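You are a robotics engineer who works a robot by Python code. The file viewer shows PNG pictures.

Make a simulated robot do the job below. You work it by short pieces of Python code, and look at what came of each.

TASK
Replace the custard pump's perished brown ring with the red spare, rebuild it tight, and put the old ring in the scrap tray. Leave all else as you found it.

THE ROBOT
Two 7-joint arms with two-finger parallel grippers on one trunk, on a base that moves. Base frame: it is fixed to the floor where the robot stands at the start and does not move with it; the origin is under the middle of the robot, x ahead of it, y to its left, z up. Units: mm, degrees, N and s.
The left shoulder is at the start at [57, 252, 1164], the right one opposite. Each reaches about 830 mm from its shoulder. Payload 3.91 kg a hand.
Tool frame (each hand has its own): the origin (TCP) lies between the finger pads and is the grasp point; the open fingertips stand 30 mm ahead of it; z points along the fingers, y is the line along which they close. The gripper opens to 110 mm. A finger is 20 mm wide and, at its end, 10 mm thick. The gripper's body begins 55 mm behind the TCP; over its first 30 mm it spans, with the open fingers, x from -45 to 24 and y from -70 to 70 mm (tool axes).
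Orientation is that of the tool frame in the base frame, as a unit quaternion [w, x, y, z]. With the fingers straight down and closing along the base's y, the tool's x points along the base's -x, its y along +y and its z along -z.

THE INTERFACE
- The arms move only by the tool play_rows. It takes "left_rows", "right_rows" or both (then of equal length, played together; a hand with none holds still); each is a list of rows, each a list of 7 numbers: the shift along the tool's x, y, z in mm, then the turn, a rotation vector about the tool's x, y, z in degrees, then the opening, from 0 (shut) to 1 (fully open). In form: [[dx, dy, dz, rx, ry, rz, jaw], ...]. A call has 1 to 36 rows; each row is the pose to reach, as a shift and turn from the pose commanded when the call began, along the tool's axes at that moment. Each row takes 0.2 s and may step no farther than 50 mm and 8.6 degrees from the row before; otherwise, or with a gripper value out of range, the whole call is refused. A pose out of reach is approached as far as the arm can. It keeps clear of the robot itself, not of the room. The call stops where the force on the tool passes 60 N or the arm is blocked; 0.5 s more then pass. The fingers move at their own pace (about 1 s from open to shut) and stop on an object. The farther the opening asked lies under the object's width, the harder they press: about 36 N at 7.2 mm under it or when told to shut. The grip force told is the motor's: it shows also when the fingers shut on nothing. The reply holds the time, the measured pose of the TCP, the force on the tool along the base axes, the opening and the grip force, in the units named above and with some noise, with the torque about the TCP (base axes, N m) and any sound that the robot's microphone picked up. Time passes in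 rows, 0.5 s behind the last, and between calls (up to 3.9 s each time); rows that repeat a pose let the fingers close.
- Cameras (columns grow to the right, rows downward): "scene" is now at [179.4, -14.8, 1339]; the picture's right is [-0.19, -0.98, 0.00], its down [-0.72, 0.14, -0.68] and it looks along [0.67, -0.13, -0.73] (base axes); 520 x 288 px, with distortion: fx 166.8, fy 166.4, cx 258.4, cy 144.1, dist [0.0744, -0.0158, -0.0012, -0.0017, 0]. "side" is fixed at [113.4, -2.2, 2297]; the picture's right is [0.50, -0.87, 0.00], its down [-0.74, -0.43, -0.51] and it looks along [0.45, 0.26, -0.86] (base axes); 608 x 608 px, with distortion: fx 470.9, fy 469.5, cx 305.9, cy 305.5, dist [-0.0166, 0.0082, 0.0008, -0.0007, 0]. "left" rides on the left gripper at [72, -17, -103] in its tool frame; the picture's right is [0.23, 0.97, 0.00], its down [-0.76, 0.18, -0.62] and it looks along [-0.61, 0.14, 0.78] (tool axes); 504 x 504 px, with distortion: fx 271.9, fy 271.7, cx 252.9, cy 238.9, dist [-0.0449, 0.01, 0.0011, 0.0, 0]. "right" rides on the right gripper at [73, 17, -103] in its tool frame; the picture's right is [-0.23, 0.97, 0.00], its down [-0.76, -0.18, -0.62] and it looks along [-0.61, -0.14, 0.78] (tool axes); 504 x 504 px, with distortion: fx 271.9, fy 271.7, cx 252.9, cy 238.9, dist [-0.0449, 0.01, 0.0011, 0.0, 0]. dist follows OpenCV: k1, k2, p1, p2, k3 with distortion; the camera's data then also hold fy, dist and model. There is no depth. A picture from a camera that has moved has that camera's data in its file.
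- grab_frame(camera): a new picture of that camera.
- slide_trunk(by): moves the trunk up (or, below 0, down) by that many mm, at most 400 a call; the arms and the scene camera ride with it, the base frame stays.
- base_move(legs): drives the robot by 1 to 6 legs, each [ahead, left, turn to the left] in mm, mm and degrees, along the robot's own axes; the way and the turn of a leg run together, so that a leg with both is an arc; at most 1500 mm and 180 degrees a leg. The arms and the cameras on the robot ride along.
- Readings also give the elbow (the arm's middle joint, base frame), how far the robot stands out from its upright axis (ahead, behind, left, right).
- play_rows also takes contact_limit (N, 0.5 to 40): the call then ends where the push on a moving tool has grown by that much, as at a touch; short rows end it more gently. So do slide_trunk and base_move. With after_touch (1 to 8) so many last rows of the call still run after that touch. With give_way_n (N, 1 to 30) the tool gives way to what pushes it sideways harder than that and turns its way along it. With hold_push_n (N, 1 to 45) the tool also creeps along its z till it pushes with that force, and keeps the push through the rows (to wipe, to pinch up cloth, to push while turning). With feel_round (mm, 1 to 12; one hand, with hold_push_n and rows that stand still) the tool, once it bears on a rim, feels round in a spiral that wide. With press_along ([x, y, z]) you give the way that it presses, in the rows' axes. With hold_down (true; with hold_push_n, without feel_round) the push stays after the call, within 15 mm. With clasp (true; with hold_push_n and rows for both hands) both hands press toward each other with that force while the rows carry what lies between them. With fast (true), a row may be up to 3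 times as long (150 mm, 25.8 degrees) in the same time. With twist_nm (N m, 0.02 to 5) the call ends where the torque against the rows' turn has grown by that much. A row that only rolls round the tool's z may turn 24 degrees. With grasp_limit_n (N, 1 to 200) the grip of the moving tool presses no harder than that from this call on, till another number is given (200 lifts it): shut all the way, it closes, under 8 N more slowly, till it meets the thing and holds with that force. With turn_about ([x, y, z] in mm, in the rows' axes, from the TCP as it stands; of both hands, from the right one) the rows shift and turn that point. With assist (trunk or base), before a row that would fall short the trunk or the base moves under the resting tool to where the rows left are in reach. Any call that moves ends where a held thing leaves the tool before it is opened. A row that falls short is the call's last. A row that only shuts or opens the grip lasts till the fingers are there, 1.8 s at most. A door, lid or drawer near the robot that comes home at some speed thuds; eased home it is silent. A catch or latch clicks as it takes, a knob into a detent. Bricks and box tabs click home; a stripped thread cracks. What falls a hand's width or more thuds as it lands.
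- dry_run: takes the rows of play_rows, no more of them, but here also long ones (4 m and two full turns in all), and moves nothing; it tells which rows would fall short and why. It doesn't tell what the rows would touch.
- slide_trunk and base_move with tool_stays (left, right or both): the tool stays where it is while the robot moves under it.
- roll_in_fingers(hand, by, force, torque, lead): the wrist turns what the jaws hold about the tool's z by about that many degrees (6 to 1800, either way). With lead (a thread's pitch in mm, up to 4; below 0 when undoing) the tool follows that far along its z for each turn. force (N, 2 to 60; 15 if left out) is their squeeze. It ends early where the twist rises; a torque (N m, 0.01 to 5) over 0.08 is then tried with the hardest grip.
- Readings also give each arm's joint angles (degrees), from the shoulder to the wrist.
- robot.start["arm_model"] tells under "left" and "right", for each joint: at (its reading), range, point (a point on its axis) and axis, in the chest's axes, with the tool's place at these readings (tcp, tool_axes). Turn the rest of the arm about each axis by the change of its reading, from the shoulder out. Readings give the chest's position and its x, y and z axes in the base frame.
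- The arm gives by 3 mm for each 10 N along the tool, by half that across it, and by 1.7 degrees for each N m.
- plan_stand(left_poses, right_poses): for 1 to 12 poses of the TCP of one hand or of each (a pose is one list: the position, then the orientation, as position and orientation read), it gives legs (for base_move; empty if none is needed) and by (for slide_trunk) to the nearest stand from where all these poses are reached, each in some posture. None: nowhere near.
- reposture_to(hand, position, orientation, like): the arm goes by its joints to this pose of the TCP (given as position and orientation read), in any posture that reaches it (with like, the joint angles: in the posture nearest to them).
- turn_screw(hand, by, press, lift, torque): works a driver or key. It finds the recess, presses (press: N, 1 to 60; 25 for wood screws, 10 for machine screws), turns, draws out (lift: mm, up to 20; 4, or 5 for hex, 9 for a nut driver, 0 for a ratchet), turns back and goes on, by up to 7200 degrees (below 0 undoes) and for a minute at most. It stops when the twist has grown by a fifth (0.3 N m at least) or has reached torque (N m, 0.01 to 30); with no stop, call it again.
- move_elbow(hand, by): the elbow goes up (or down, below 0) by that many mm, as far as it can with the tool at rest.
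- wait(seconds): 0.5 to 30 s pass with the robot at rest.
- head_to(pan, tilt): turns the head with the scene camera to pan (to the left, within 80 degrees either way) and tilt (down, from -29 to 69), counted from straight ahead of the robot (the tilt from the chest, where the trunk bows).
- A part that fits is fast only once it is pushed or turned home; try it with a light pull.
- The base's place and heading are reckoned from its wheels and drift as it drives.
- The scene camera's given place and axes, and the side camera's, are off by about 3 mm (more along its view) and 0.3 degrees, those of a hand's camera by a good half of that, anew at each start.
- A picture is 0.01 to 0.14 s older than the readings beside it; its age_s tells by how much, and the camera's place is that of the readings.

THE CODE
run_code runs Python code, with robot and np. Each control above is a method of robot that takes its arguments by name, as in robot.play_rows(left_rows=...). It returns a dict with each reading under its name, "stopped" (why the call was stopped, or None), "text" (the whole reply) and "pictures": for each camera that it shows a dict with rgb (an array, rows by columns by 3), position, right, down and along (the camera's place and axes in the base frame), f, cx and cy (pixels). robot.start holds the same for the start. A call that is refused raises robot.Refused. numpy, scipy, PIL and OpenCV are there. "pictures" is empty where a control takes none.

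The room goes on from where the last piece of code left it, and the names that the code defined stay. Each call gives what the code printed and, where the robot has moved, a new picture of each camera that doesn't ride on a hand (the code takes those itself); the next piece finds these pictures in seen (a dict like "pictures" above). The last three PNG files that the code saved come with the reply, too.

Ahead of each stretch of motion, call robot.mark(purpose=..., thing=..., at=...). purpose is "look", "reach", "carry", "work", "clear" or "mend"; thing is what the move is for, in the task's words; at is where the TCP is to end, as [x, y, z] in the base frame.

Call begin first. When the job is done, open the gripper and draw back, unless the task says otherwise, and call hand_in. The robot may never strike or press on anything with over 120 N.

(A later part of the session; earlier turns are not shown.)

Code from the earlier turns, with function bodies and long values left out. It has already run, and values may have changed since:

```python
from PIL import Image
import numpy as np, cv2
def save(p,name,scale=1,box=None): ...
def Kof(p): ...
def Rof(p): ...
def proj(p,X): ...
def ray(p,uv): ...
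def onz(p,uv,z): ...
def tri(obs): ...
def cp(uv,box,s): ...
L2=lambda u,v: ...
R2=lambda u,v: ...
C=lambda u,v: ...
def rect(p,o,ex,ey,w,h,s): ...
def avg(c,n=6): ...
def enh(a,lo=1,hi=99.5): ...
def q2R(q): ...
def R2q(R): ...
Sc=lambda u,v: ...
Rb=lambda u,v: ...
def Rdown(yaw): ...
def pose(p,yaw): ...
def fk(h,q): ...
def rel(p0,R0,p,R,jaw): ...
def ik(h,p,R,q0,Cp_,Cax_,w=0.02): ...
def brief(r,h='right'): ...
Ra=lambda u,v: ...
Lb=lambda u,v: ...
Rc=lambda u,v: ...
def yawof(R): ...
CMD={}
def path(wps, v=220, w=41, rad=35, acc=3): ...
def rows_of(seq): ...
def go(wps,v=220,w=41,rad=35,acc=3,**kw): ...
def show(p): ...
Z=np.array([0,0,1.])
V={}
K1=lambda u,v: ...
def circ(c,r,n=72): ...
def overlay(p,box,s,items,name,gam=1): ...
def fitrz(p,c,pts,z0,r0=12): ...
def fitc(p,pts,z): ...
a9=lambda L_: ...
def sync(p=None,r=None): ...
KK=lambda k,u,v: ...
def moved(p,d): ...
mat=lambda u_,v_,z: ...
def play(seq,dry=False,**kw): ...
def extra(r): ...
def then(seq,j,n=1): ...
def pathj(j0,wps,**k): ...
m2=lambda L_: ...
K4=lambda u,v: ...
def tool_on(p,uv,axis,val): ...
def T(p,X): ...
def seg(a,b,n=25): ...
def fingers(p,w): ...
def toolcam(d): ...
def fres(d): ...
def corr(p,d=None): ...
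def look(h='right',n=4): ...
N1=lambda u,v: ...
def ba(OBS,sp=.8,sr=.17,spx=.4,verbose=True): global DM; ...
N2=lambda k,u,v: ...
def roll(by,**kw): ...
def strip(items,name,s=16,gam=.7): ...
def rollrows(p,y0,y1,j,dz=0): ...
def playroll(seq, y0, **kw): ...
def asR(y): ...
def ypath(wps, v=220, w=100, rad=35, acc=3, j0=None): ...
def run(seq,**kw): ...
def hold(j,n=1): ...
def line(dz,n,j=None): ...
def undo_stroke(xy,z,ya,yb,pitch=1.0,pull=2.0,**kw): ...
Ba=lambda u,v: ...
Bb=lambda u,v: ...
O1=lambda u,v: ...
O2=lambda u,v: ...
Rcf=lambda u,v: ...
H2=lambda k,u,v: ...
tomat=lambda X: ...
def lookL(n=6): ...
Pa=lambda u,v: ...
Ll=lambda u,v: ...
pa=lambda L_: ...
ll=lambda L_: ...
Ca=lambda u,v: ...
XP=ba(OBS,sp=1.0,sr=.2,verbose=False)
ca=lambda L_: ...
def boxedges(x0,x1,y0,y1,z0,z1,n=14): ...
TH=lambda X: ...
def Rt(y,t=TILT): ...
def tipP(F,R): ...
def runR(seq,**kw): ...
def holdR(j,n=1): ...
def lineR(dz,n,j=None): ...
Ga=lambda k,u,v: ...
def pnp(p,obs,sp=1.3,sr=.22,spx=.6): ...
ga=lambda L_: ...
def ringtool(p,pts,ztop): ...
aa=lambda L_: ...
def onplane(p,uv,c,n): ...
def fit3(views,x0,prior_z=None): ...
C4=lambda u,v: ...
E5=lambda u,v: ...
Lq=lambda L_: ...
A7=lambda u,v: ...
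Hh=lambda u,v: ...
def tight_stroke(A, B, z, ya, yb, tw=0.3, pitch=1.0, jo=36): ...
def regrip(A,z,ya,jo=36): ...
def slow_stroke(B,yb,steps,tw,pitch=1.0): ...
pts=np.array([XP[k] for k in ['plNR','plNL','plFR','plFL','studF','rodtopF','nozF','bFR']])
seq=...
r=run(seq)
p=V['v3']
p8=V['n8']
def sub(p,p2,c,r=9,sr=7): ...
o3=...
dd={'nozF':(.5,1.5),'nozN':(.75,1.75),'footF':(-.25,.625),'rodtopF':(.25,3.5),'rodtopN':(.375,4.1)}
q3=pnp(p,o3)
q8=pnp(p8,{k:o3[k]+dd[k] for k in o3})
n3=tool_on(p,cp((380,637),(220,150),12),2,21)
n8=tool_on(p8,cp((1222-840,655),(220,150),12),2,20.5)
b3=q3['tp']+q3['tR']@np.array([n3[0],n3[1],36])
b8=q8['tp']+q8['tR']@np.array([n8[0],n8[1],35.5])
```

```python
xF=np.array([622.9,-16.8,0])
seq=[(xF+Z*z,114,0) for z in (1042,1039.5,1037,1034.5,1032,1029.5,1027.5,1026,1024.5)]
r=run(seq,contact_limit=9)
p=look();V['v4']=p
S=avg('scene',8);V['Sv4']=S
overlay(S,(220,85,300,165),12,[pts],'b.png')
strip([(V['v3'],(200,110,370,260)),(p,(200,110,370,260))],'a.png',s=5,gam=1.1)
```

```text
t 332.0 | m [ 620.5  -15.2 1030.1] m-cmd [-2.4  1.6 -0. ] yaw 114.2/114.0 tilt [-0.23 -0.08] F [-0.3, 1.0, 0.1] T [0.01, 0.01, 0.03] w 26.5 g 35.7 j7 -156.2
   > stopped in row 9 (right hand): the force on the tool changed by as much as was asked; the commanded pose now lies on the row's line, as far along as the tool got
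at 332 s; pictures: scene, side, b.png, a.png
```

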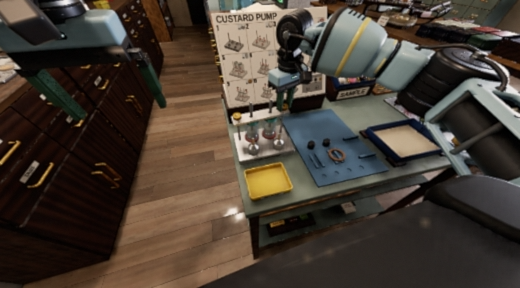

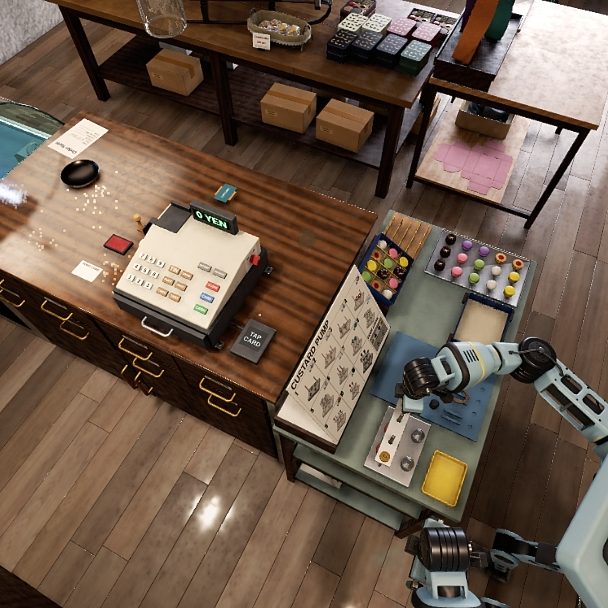

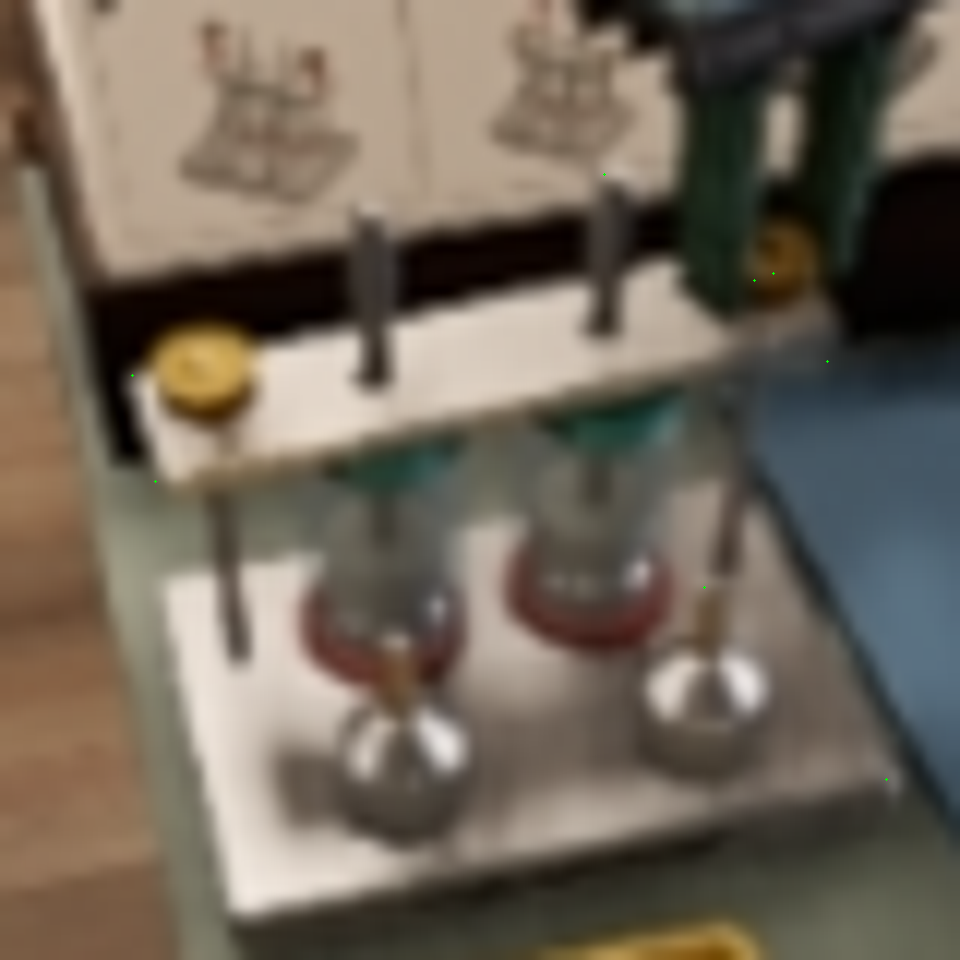

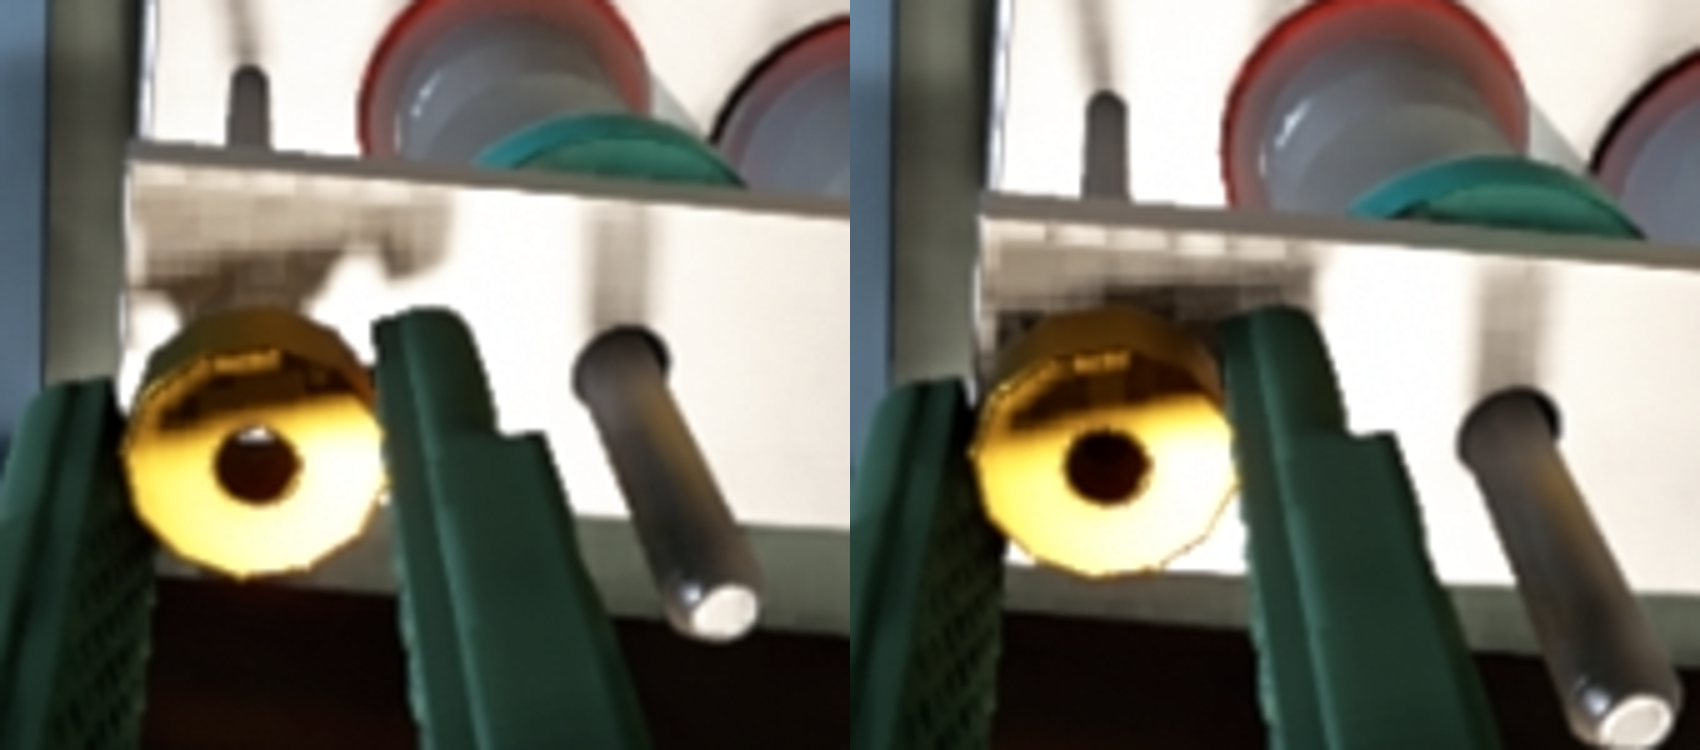

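```python
strip([(V['v3'],(210,90,504,260))],'a.png',s=6,gam=1.0)
strip([(V['n8'],(210,90,504,260))],'b.png',s=6,gam=1.0)
sd=avg('side',8)
strip([(sd,(360,385,440,485))],'c.png',s=10,gam=1.0)
q4=pnp(V['v4'],{'footF':cp((1106-850,108),(200,110),5),'rodtopF':cp((1640-850,720),(200,110),5)})
```

```text
pnp shift [ 0.93  1.38  0.23 -0.09  0.11 -0.05] res [ 0.4 -0.3 -0.4  0.3] TCP [ 620.7  -13.9 1030.2] minus cmd [-2.2  2.9  0.1] tip [ 620.6  -14.  1000.2]
at 332 s; pictures: a.png, b.png, c.png
```

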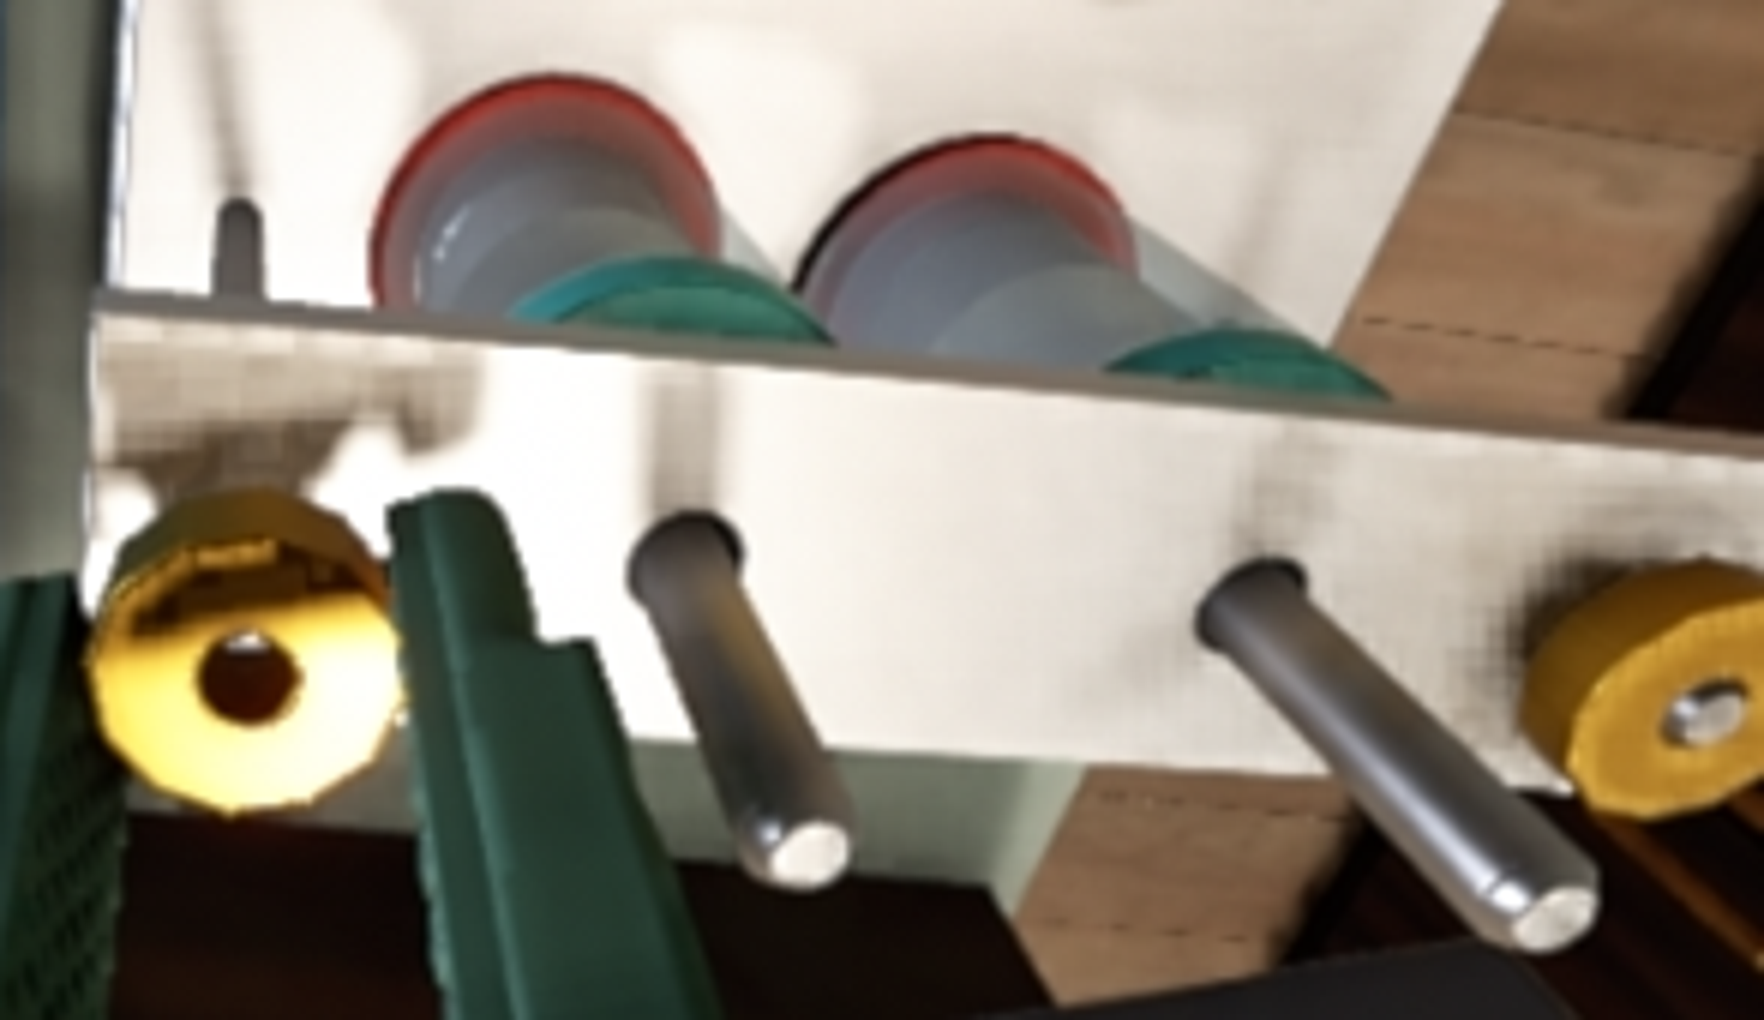

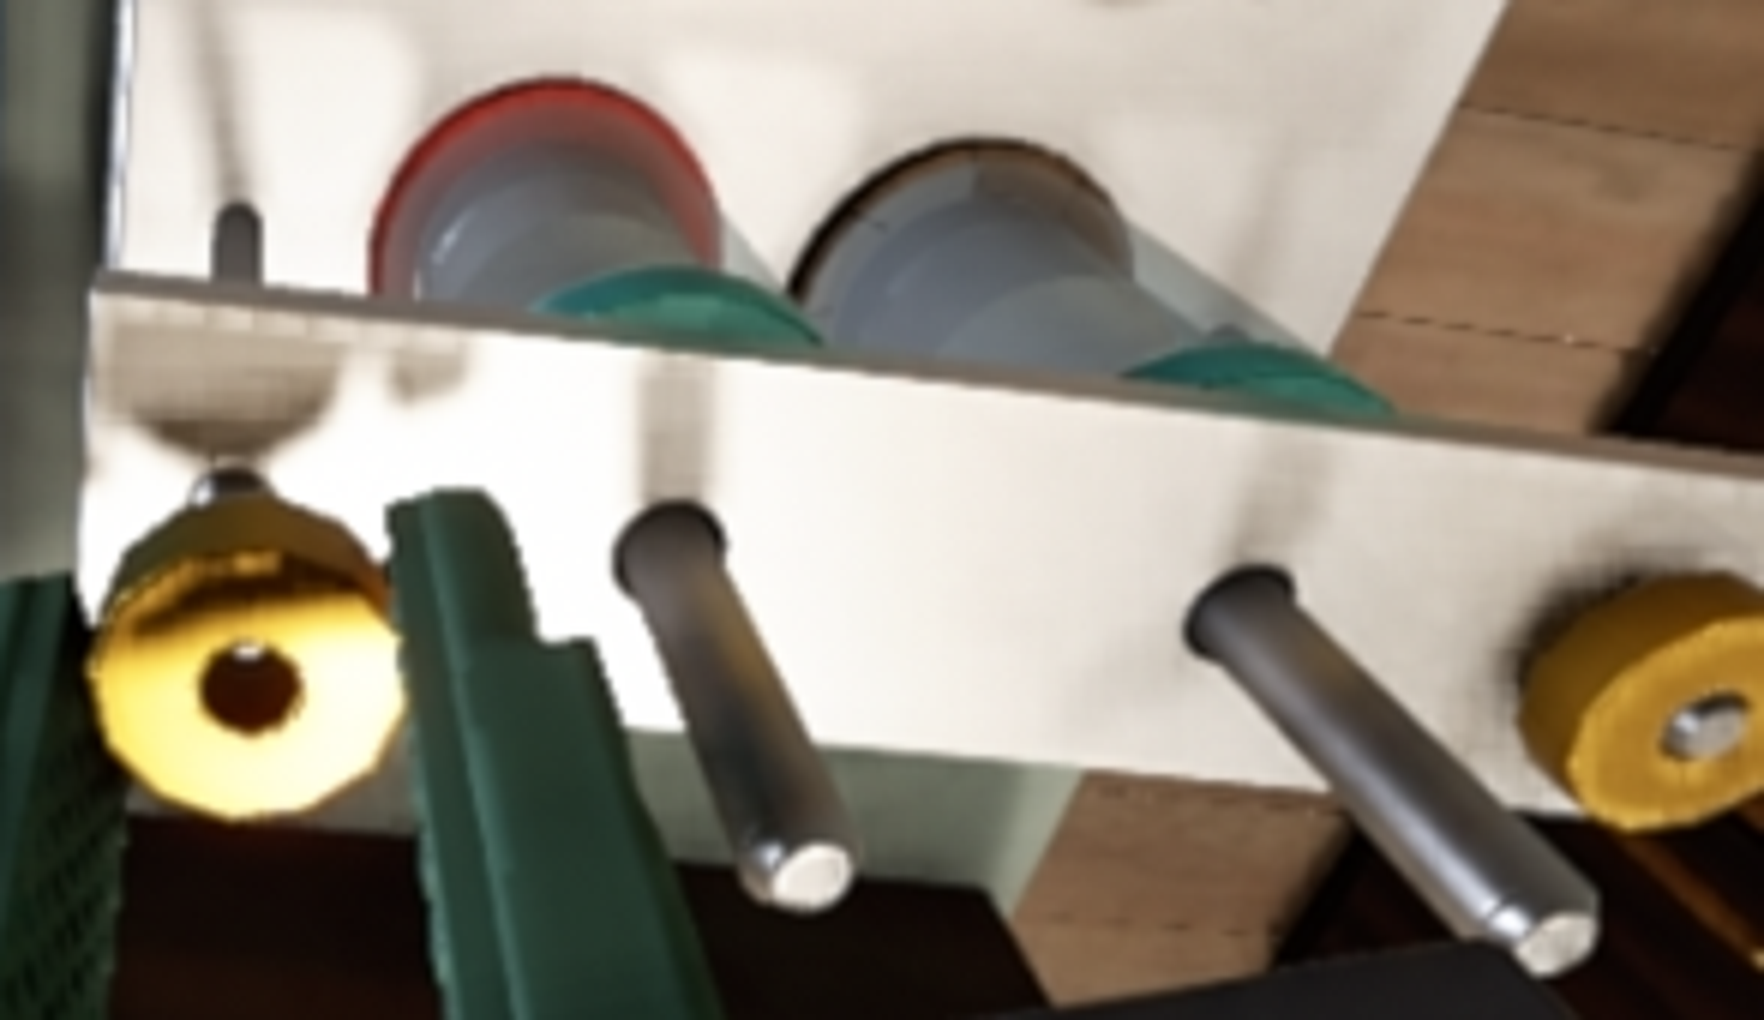

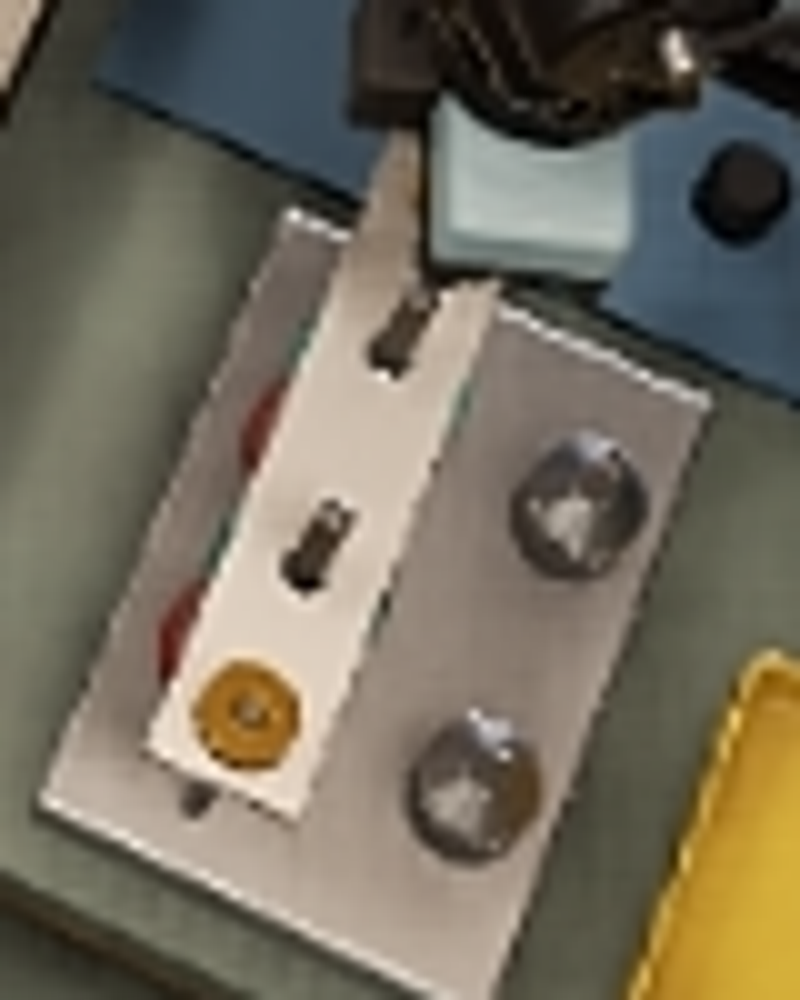

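```python
ims=[]
for k in ['p1','p2','e4','e5','h2','h3','h4','h5','h6','b1','b2','b3']:
    P=V[k];print(k,P['tp'].round(1),round(yawof(P['tR']),1),proj(P,XP['studF'])[0].round(0),proj(P,XP['studN'])[0].round(0))
def sheet(keys,name,cols=3,s=1):
    a=[np.array(Image.fromarray(np.asarray(V[k]['rgb']).astype('uint8')).crop((0,0,504,330)).resize((int(504*s),int(330*s)),Image.BICUBIC)) for k in keys]
    Image.fromarray(np.concatenate([np.concatenate(a[i:i+cols],1) for i in range(0,len(a),cols)],0)).save(name)
sheet(['p1','p2','e4','e5','h2','h3','h4','h5','h6'],'a.png',s=1.25)
strip([(V[k],(0,110,110,220)) for k in ['L_nobridge','Lh3','Lh4','Lh5']],'b.png',s=4,gam=.9)
```

```text
p1 [ 510.6  -25.  1083.7] 5.1 [278. 270.] [233.  86.]
p2 [ 507.3  -24.4 1034.2] 5.2 [282. 317.] [227. 112.]
e4 [ 505.1  -24.6 1085.4] 5.3 [278. 274.] [234.  95.]
e5 [ 508.6  -25.6 1033.3] 5.2 [283. 317.] [229. 109.]
h2 [ 894.  -117.   907.8] -84.8 [-15145508.    247688.] [-865265.   63475.]
h3 [ 542.5  -23.3 1075.8] 4.8 [274. 251.] [217.  20.]
h4 [ 543.1  -22.  1033. ] 5.4 [275. 289.] [203.  15.]
h5 [ 544.7  -20.8 1015.6] 5.4 [274. 307.] [191.   8.]
h6 [ 543.4  -23.3 1007.5] 4.8 [280. 318.] [192.  11.]
b1 [ 543.2  -23.5 1053.6] 5.0 [276. 269.] [212.  17.]
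b2 [ 543.7  -21.8 1007.2] 5.1 [277. 319.] [189.  11.]
b3 [ 545.4  -22.3 1081.9] 5.2 [271. 244.] [216.  15.]
at 332 s; pictures: a.png, b.png
```

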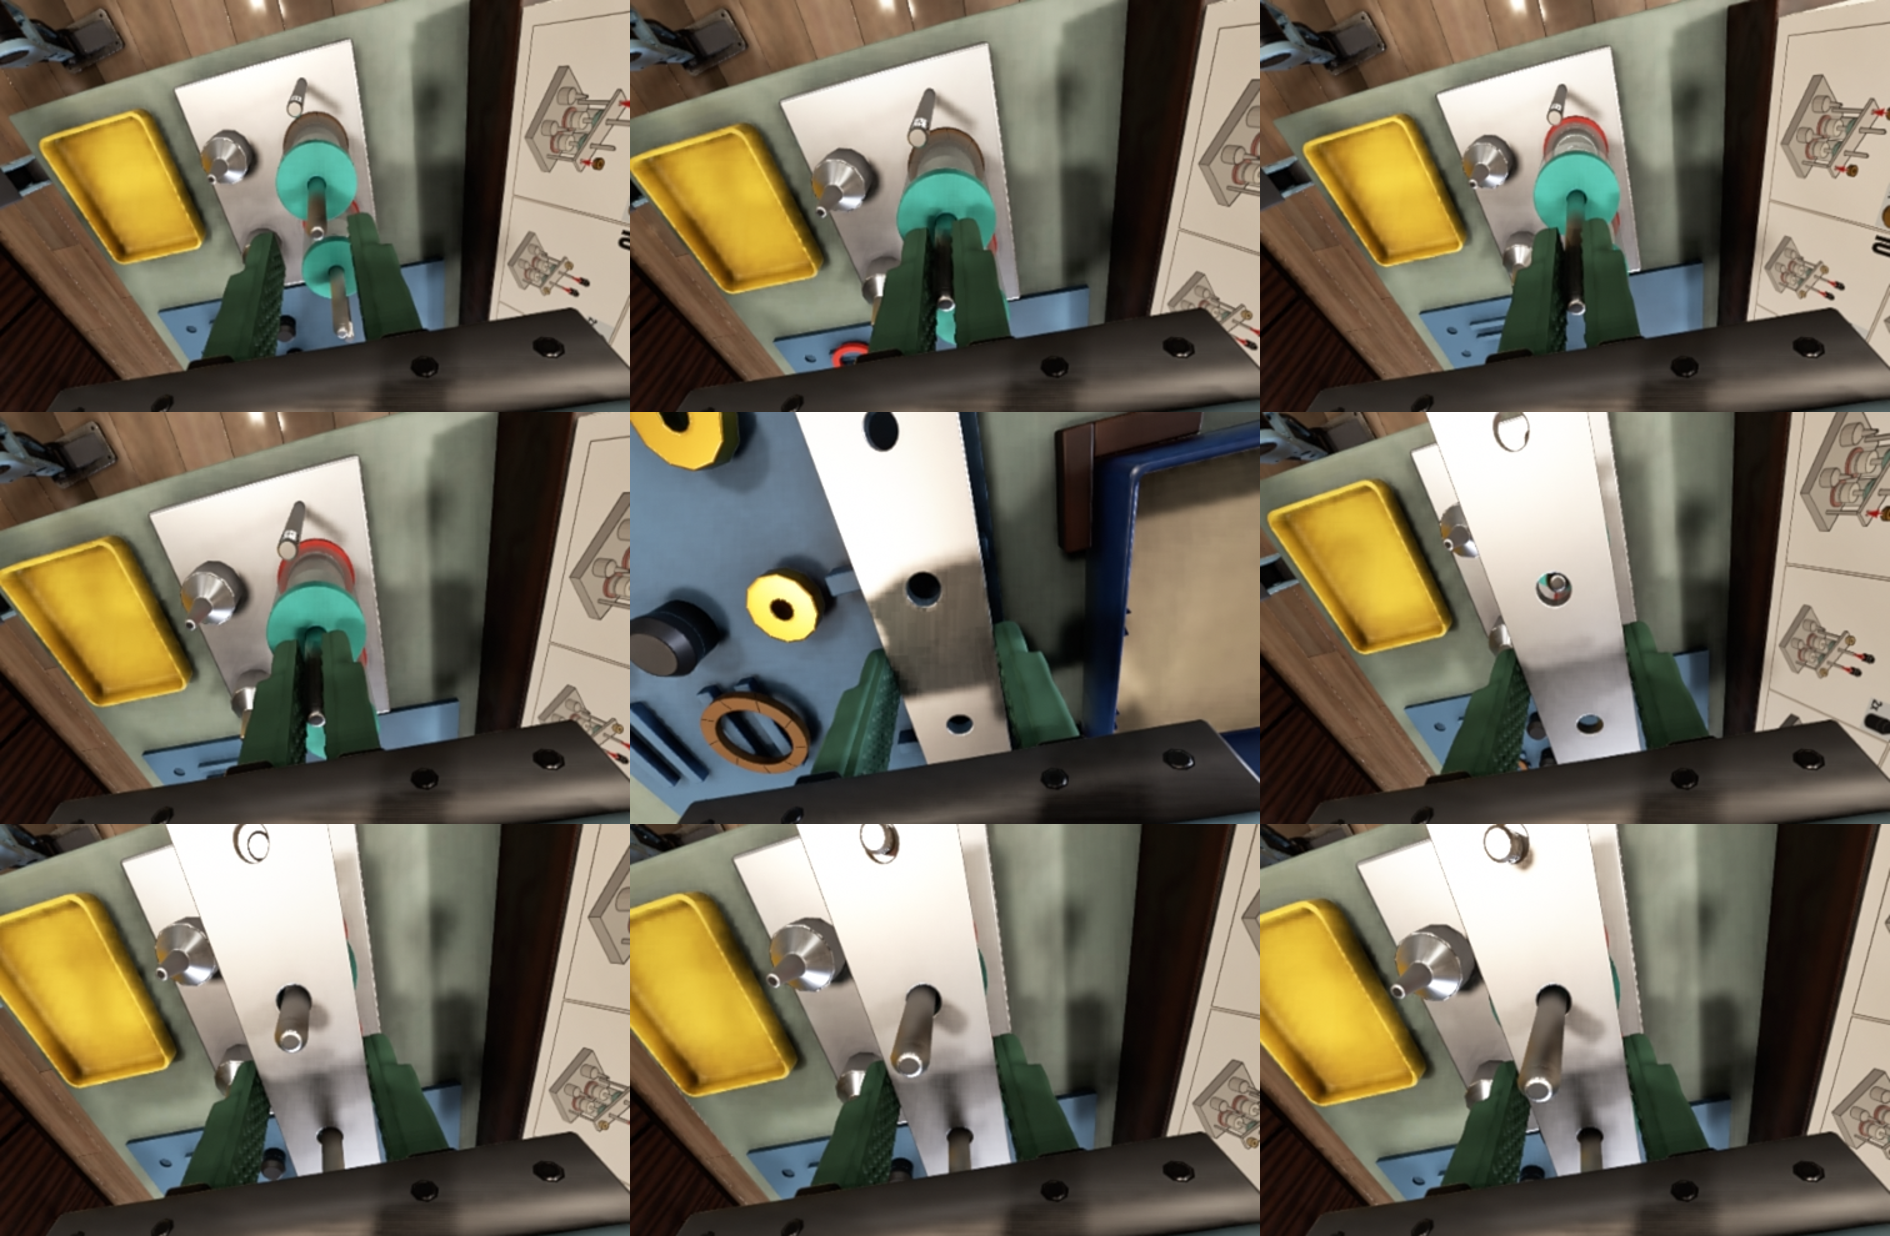

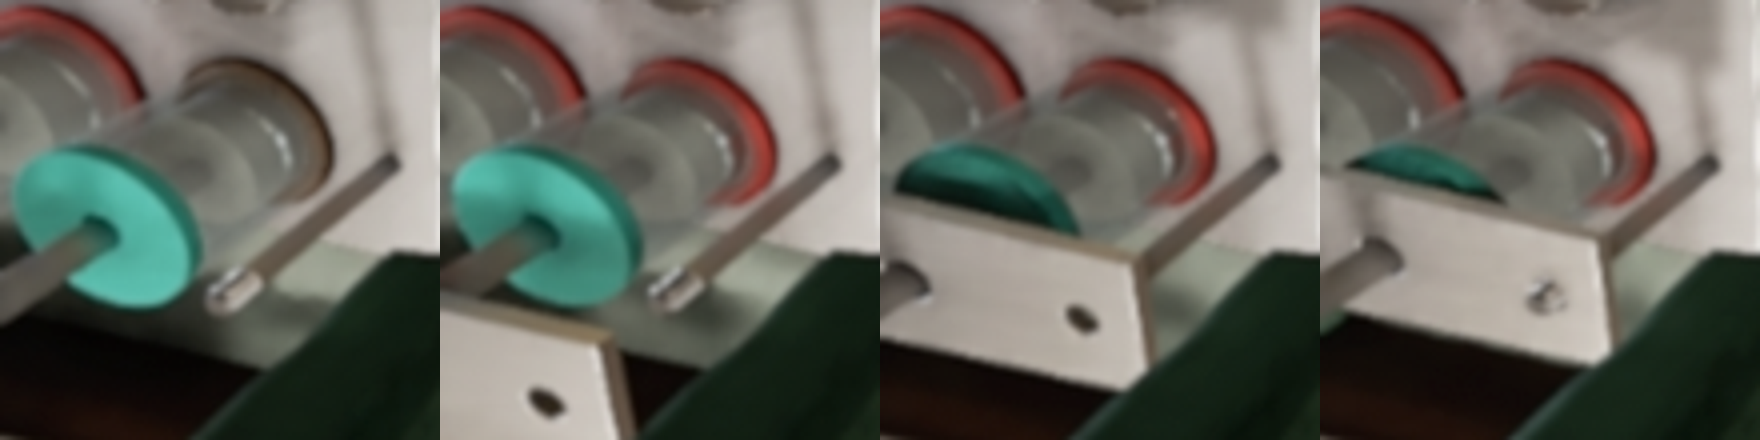

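```python
robot.mark(purpose='mend',thing='bridge',at=[622.9,-16.8,1026])
seq=[(np.array([x,-16.8,z]),114,0) for x,z in ((622.3,1029.8),(622.3,1027.5),(623.2,1026.5),(624.3,1025.5),(624.5,1024.5),(624.5,1024.5),(623.2,1024.5))]
r=run(seq)
p=look();V['v5']=p
S=avg('scene',8);V['Sv5']=S
overlay(S,(220,85,300,165),12,[pts],'b.png')
strip([(V['v4'],(200,110,370,260)),(p,(200,110,370,260))],'a.png',s=5,gam=1.1)
```

```text
t 333.6 | m [ 620.7  -15.1 1029.5] m-cmd [-2.5  1.7  5. ] yaw 114.1/114.0 tilt [-0.31  0.26] F [-0.9, 4.2, 11.5] T [0.06, -0.05, -0.06] w 26.5 g 35.6 j7 -156.0
at 334 s; pictures: scene, side, b.png, a.png
```

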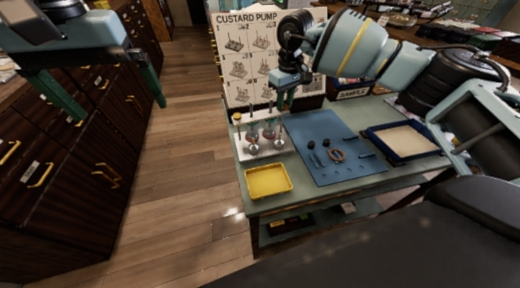

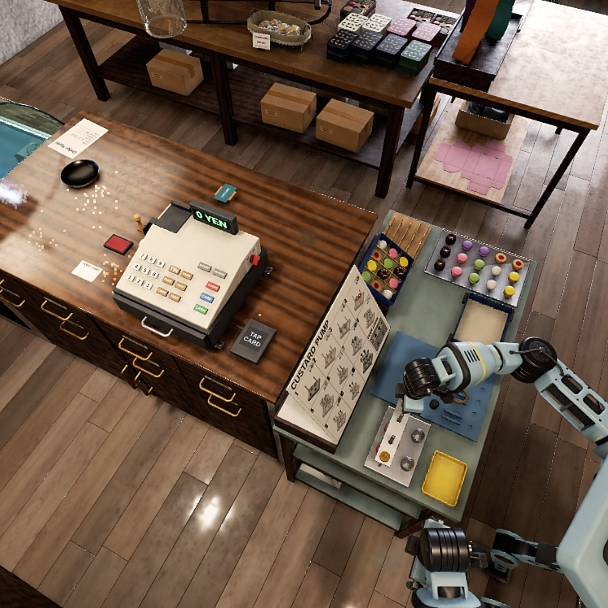

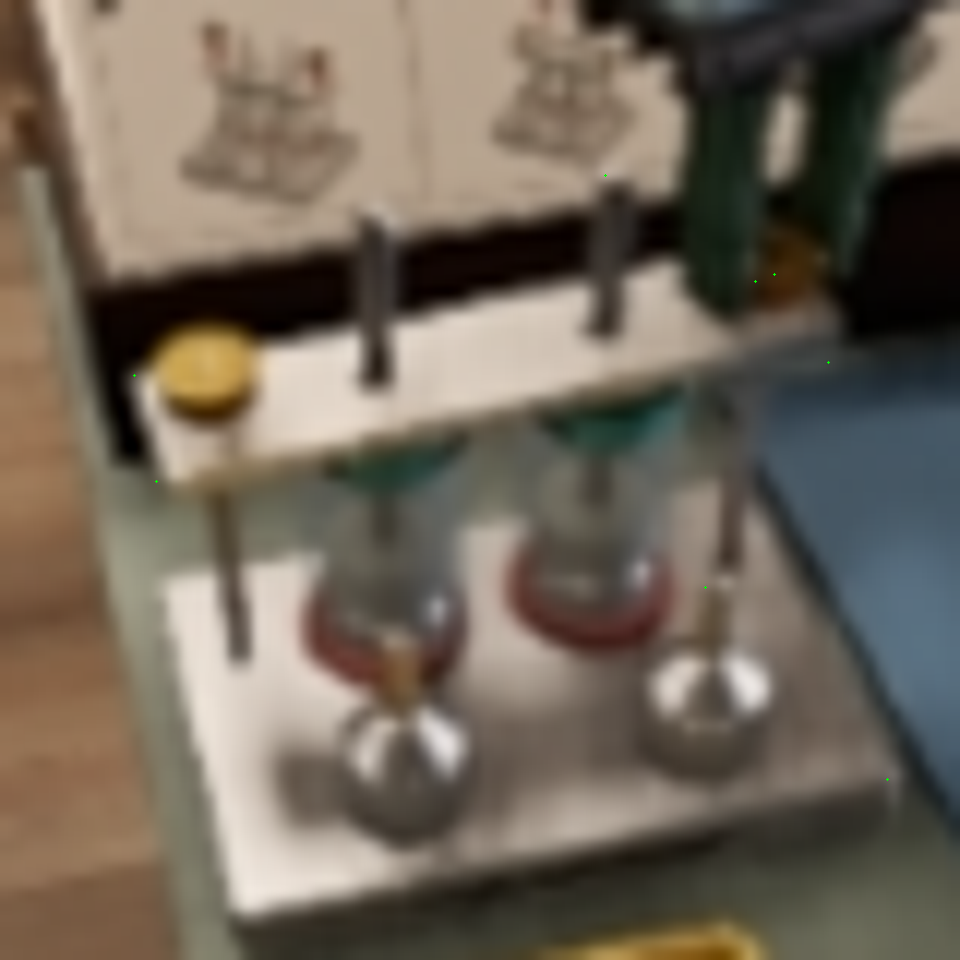

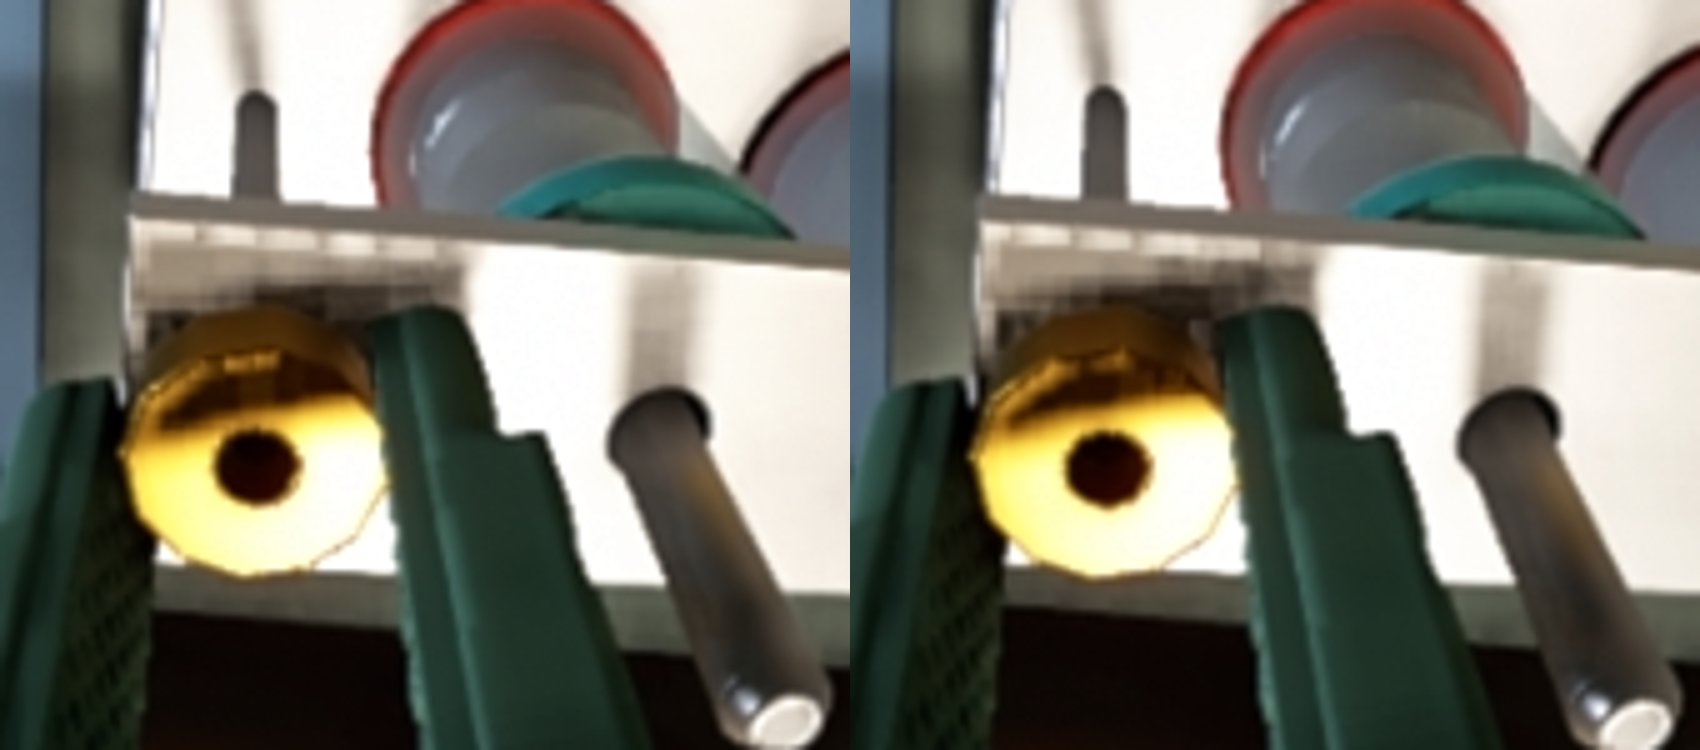

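```python
strip([(V[k],(170,0,290,240)) for k in ['o1','u1','u2','u3','u4']],'a.png',s=3,gam=1.0)
for k in ['t7','u0','u1','u2','u3','u4']:
    out=[]
    for c in [(216,104),(196,153),(351,73),(251,60)]:
        out.append(sub(V['o1'],V[k],c,r=14 if c[1]==104 else 8,sr=9))
    print(k,out)
strip([(V[k],(228,182,274,228)) for k in ['o2','u0a','u1a','u5']],'b.png',s=10,gam=1.5)
strip([(V['n8'],(464,184,504,230)),(V['v3'],(464,182,504,228))],'c.png',s=20,gam=1.0)
```

```text
t7 [(array([3.375, 1.   ]), 0.97), (array([ 5.25 , -2.125]), 0.98), (array([ 3.   , -0.875]), 0.97), (array([2.75 , 0.375]), 0.99)]
u0 [(array([2.75, 0.5 ]), 0.98), (array([ 5.375, -3.375]), 0.99), (array([ 2.75, -1.5 ]), 0.97), (array([3.625, 3.125]), 0.99)]
u1 [(array([3.375, 2.   ]), 0.97), (array([ 5.75 , -0.125]), 0.99), (array([3.25 , 0.125]), 0.97), (array([4.375, 5.625]), 0.98)]
u2 [(array([2.75, 0.75]), 0.96), (array([ 4.875, -1.375]), 0.98), (array([ 3.375, -1.5  ]), 0.97), (array([2.625, 0.25 ]), 0.99)]
u3 [(array([3.375, 2.625]), 0.95), (array([4.75, 1.25]), 0.98), (array([4.  , 0.25]), 0.97), (array([3.375, 2.75 ]), 0.98)]
u4 [(array([4.75 , 2.375]), 0.95), (array([4.75, 0.75]), 0.99), (array([ 3.25, -0.25]), 0.98), (array([6.125, 8.75 ]), 0.98)]
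at 334 s; pictures: a.png, b.png, c.png
```

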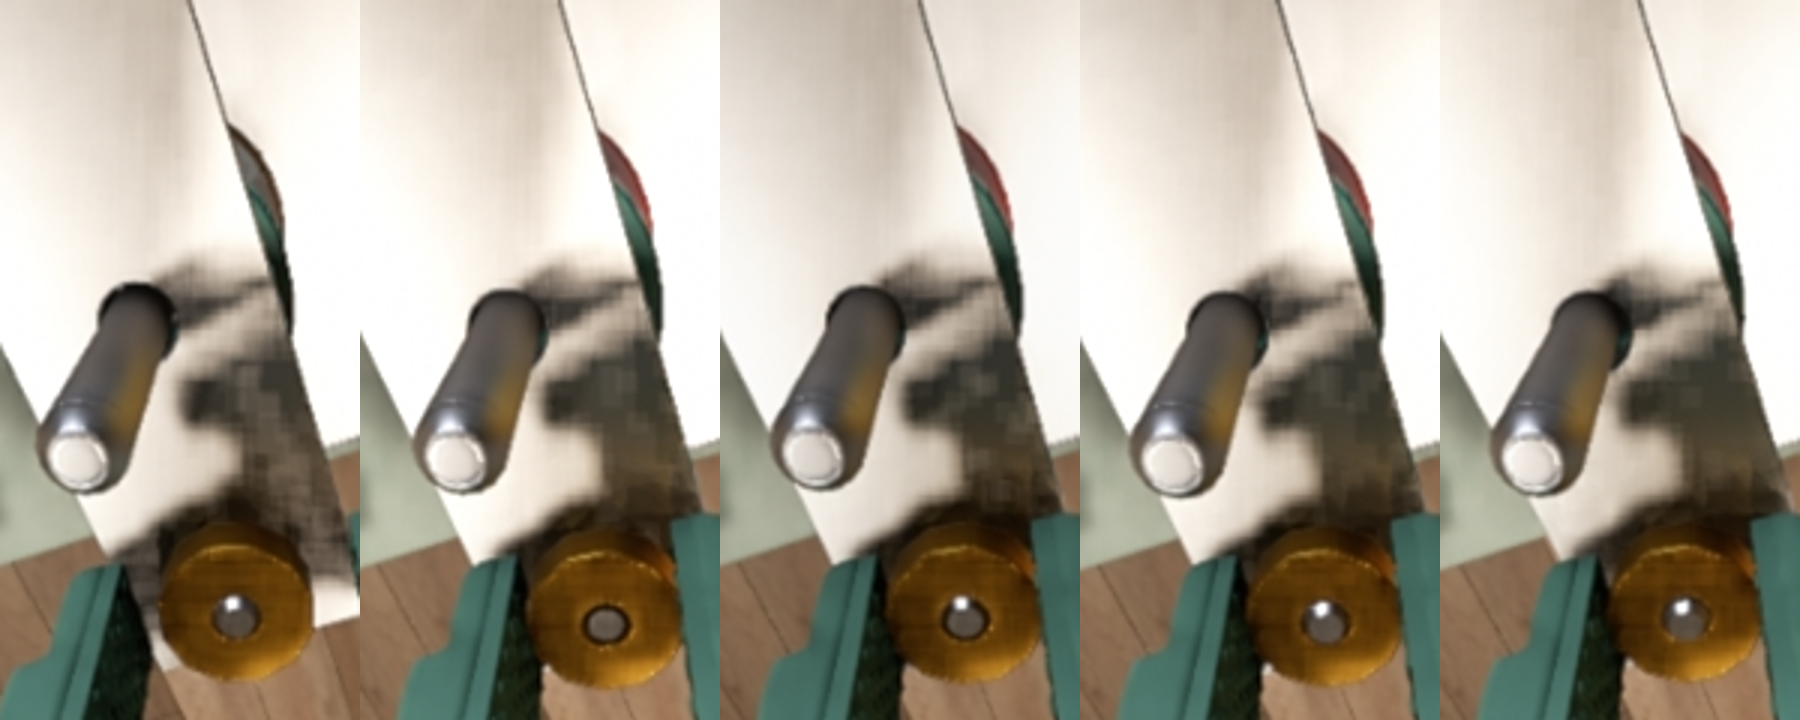

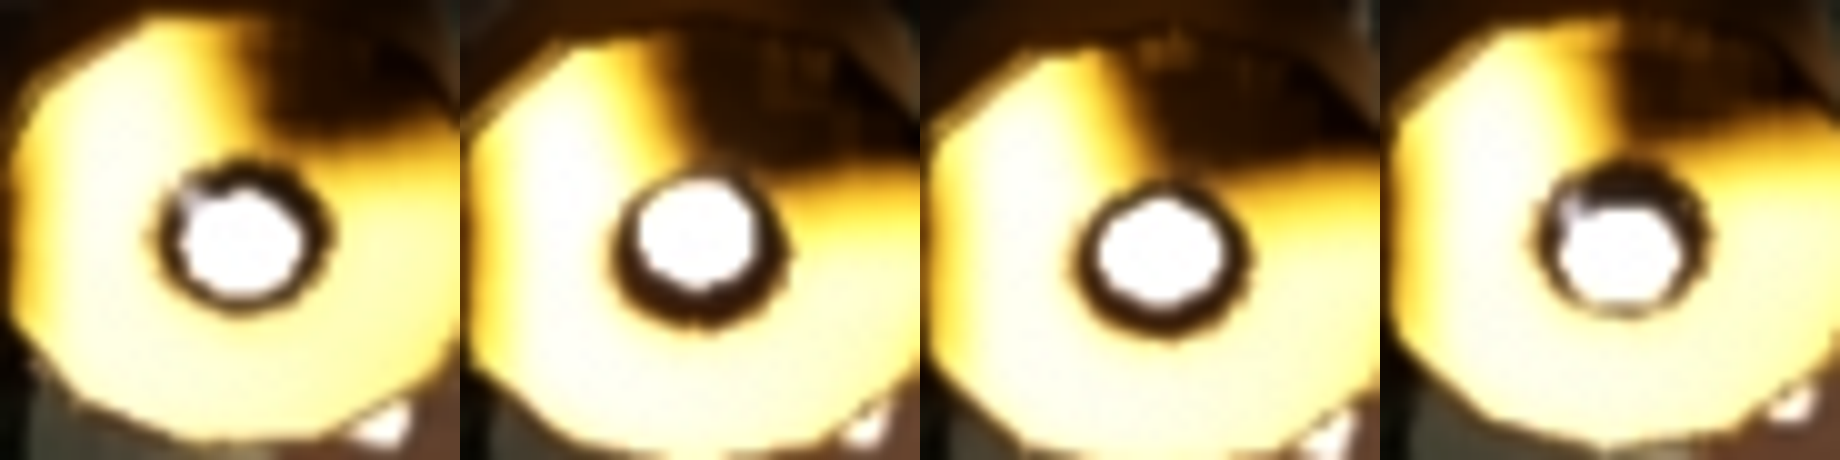

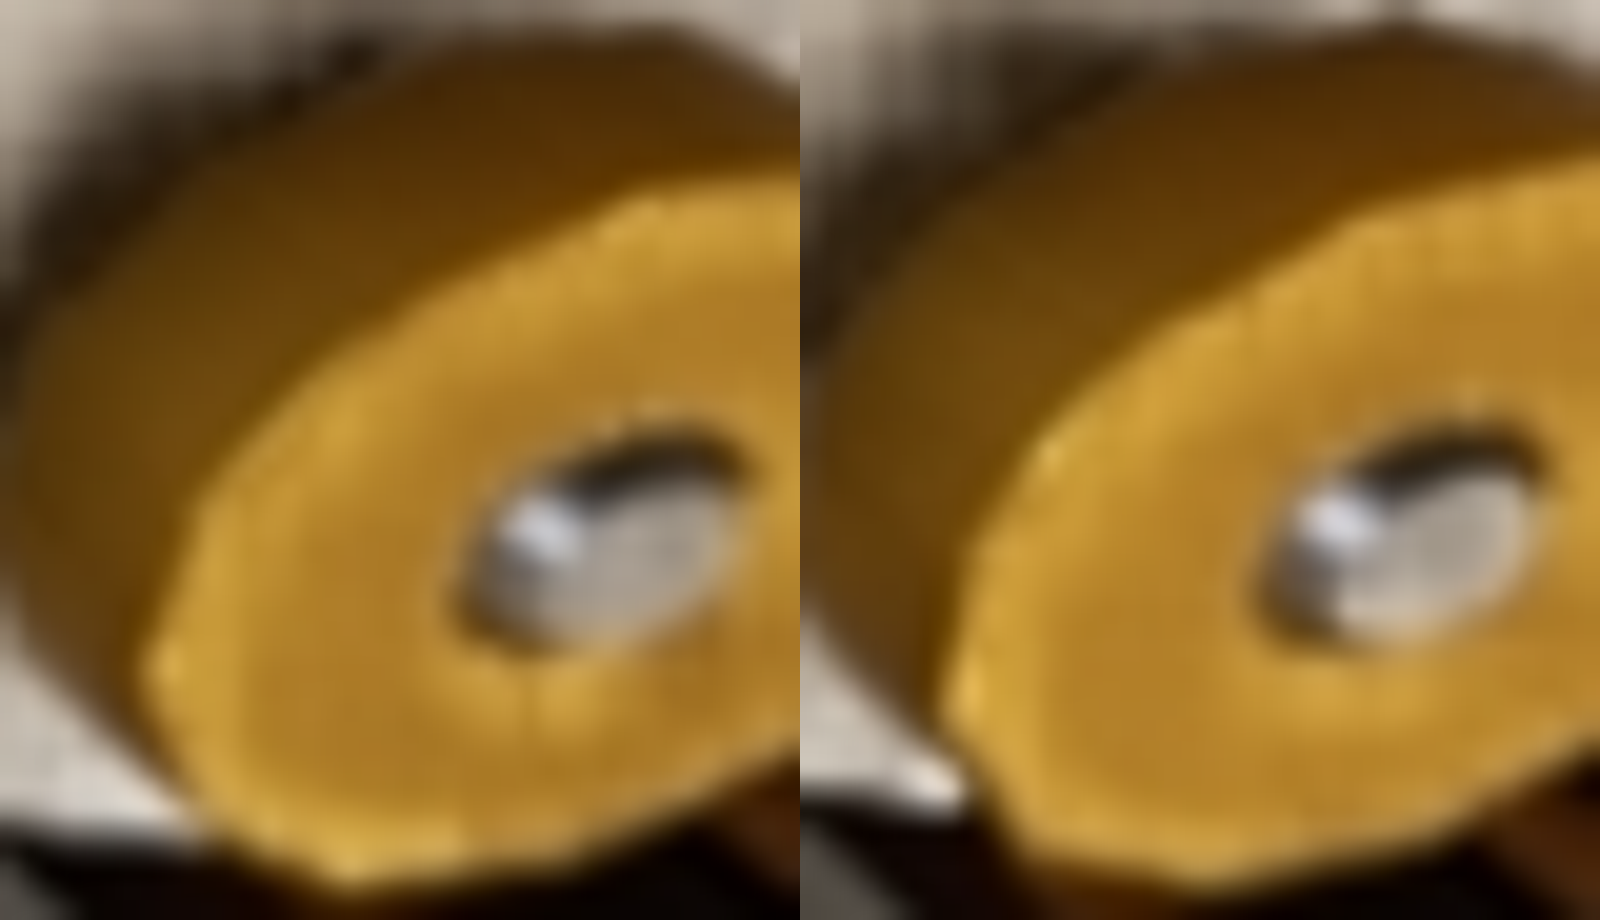

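```python
robot.mark(purpose='mend',thing='bridge',at=[625,-18,1020])
A_=lambda x,y,z,j:(np.array([x,y,z],float),114,j)
seq=[A_(622.9,-16.6,1029.6,0),A_(622.9,-16.6,1029.6,42),A_(622.6,-16.4,1025,42),A_(622.6,-16.4,1021.5,42),A_(622.6,-16.4,1020,42),A_(623.5,-16.9,1020,42),A_(624.4,-17.4,1020,42),A_(625.3,-17.9,1020,42)]
r=run(seq)
p=look();V['v6']=p
S=avg('scene',8);V['Sv6']=S
overlay(S,(220,85,300,165),12,[pts],'b.png')
strip([(V['v5'],(200,110,370,280)),(p,(200,110,370,280))],'a.png',s=5,gam=1.1)
```

```text
t 335.9 | m [ 624.3  -18.5 1020.2] m-cmd [-1.  -0.6  0.2] yaw 114.2/114.0 tilt [-0.4 -0.1] F [-0.5, 0.8, 1.1] T [-0.02, -0.01, 0.06] w 42.4 g 0.1 j7 -155.9
at 336 s; pictures: scene, side, b.png, a.png
```

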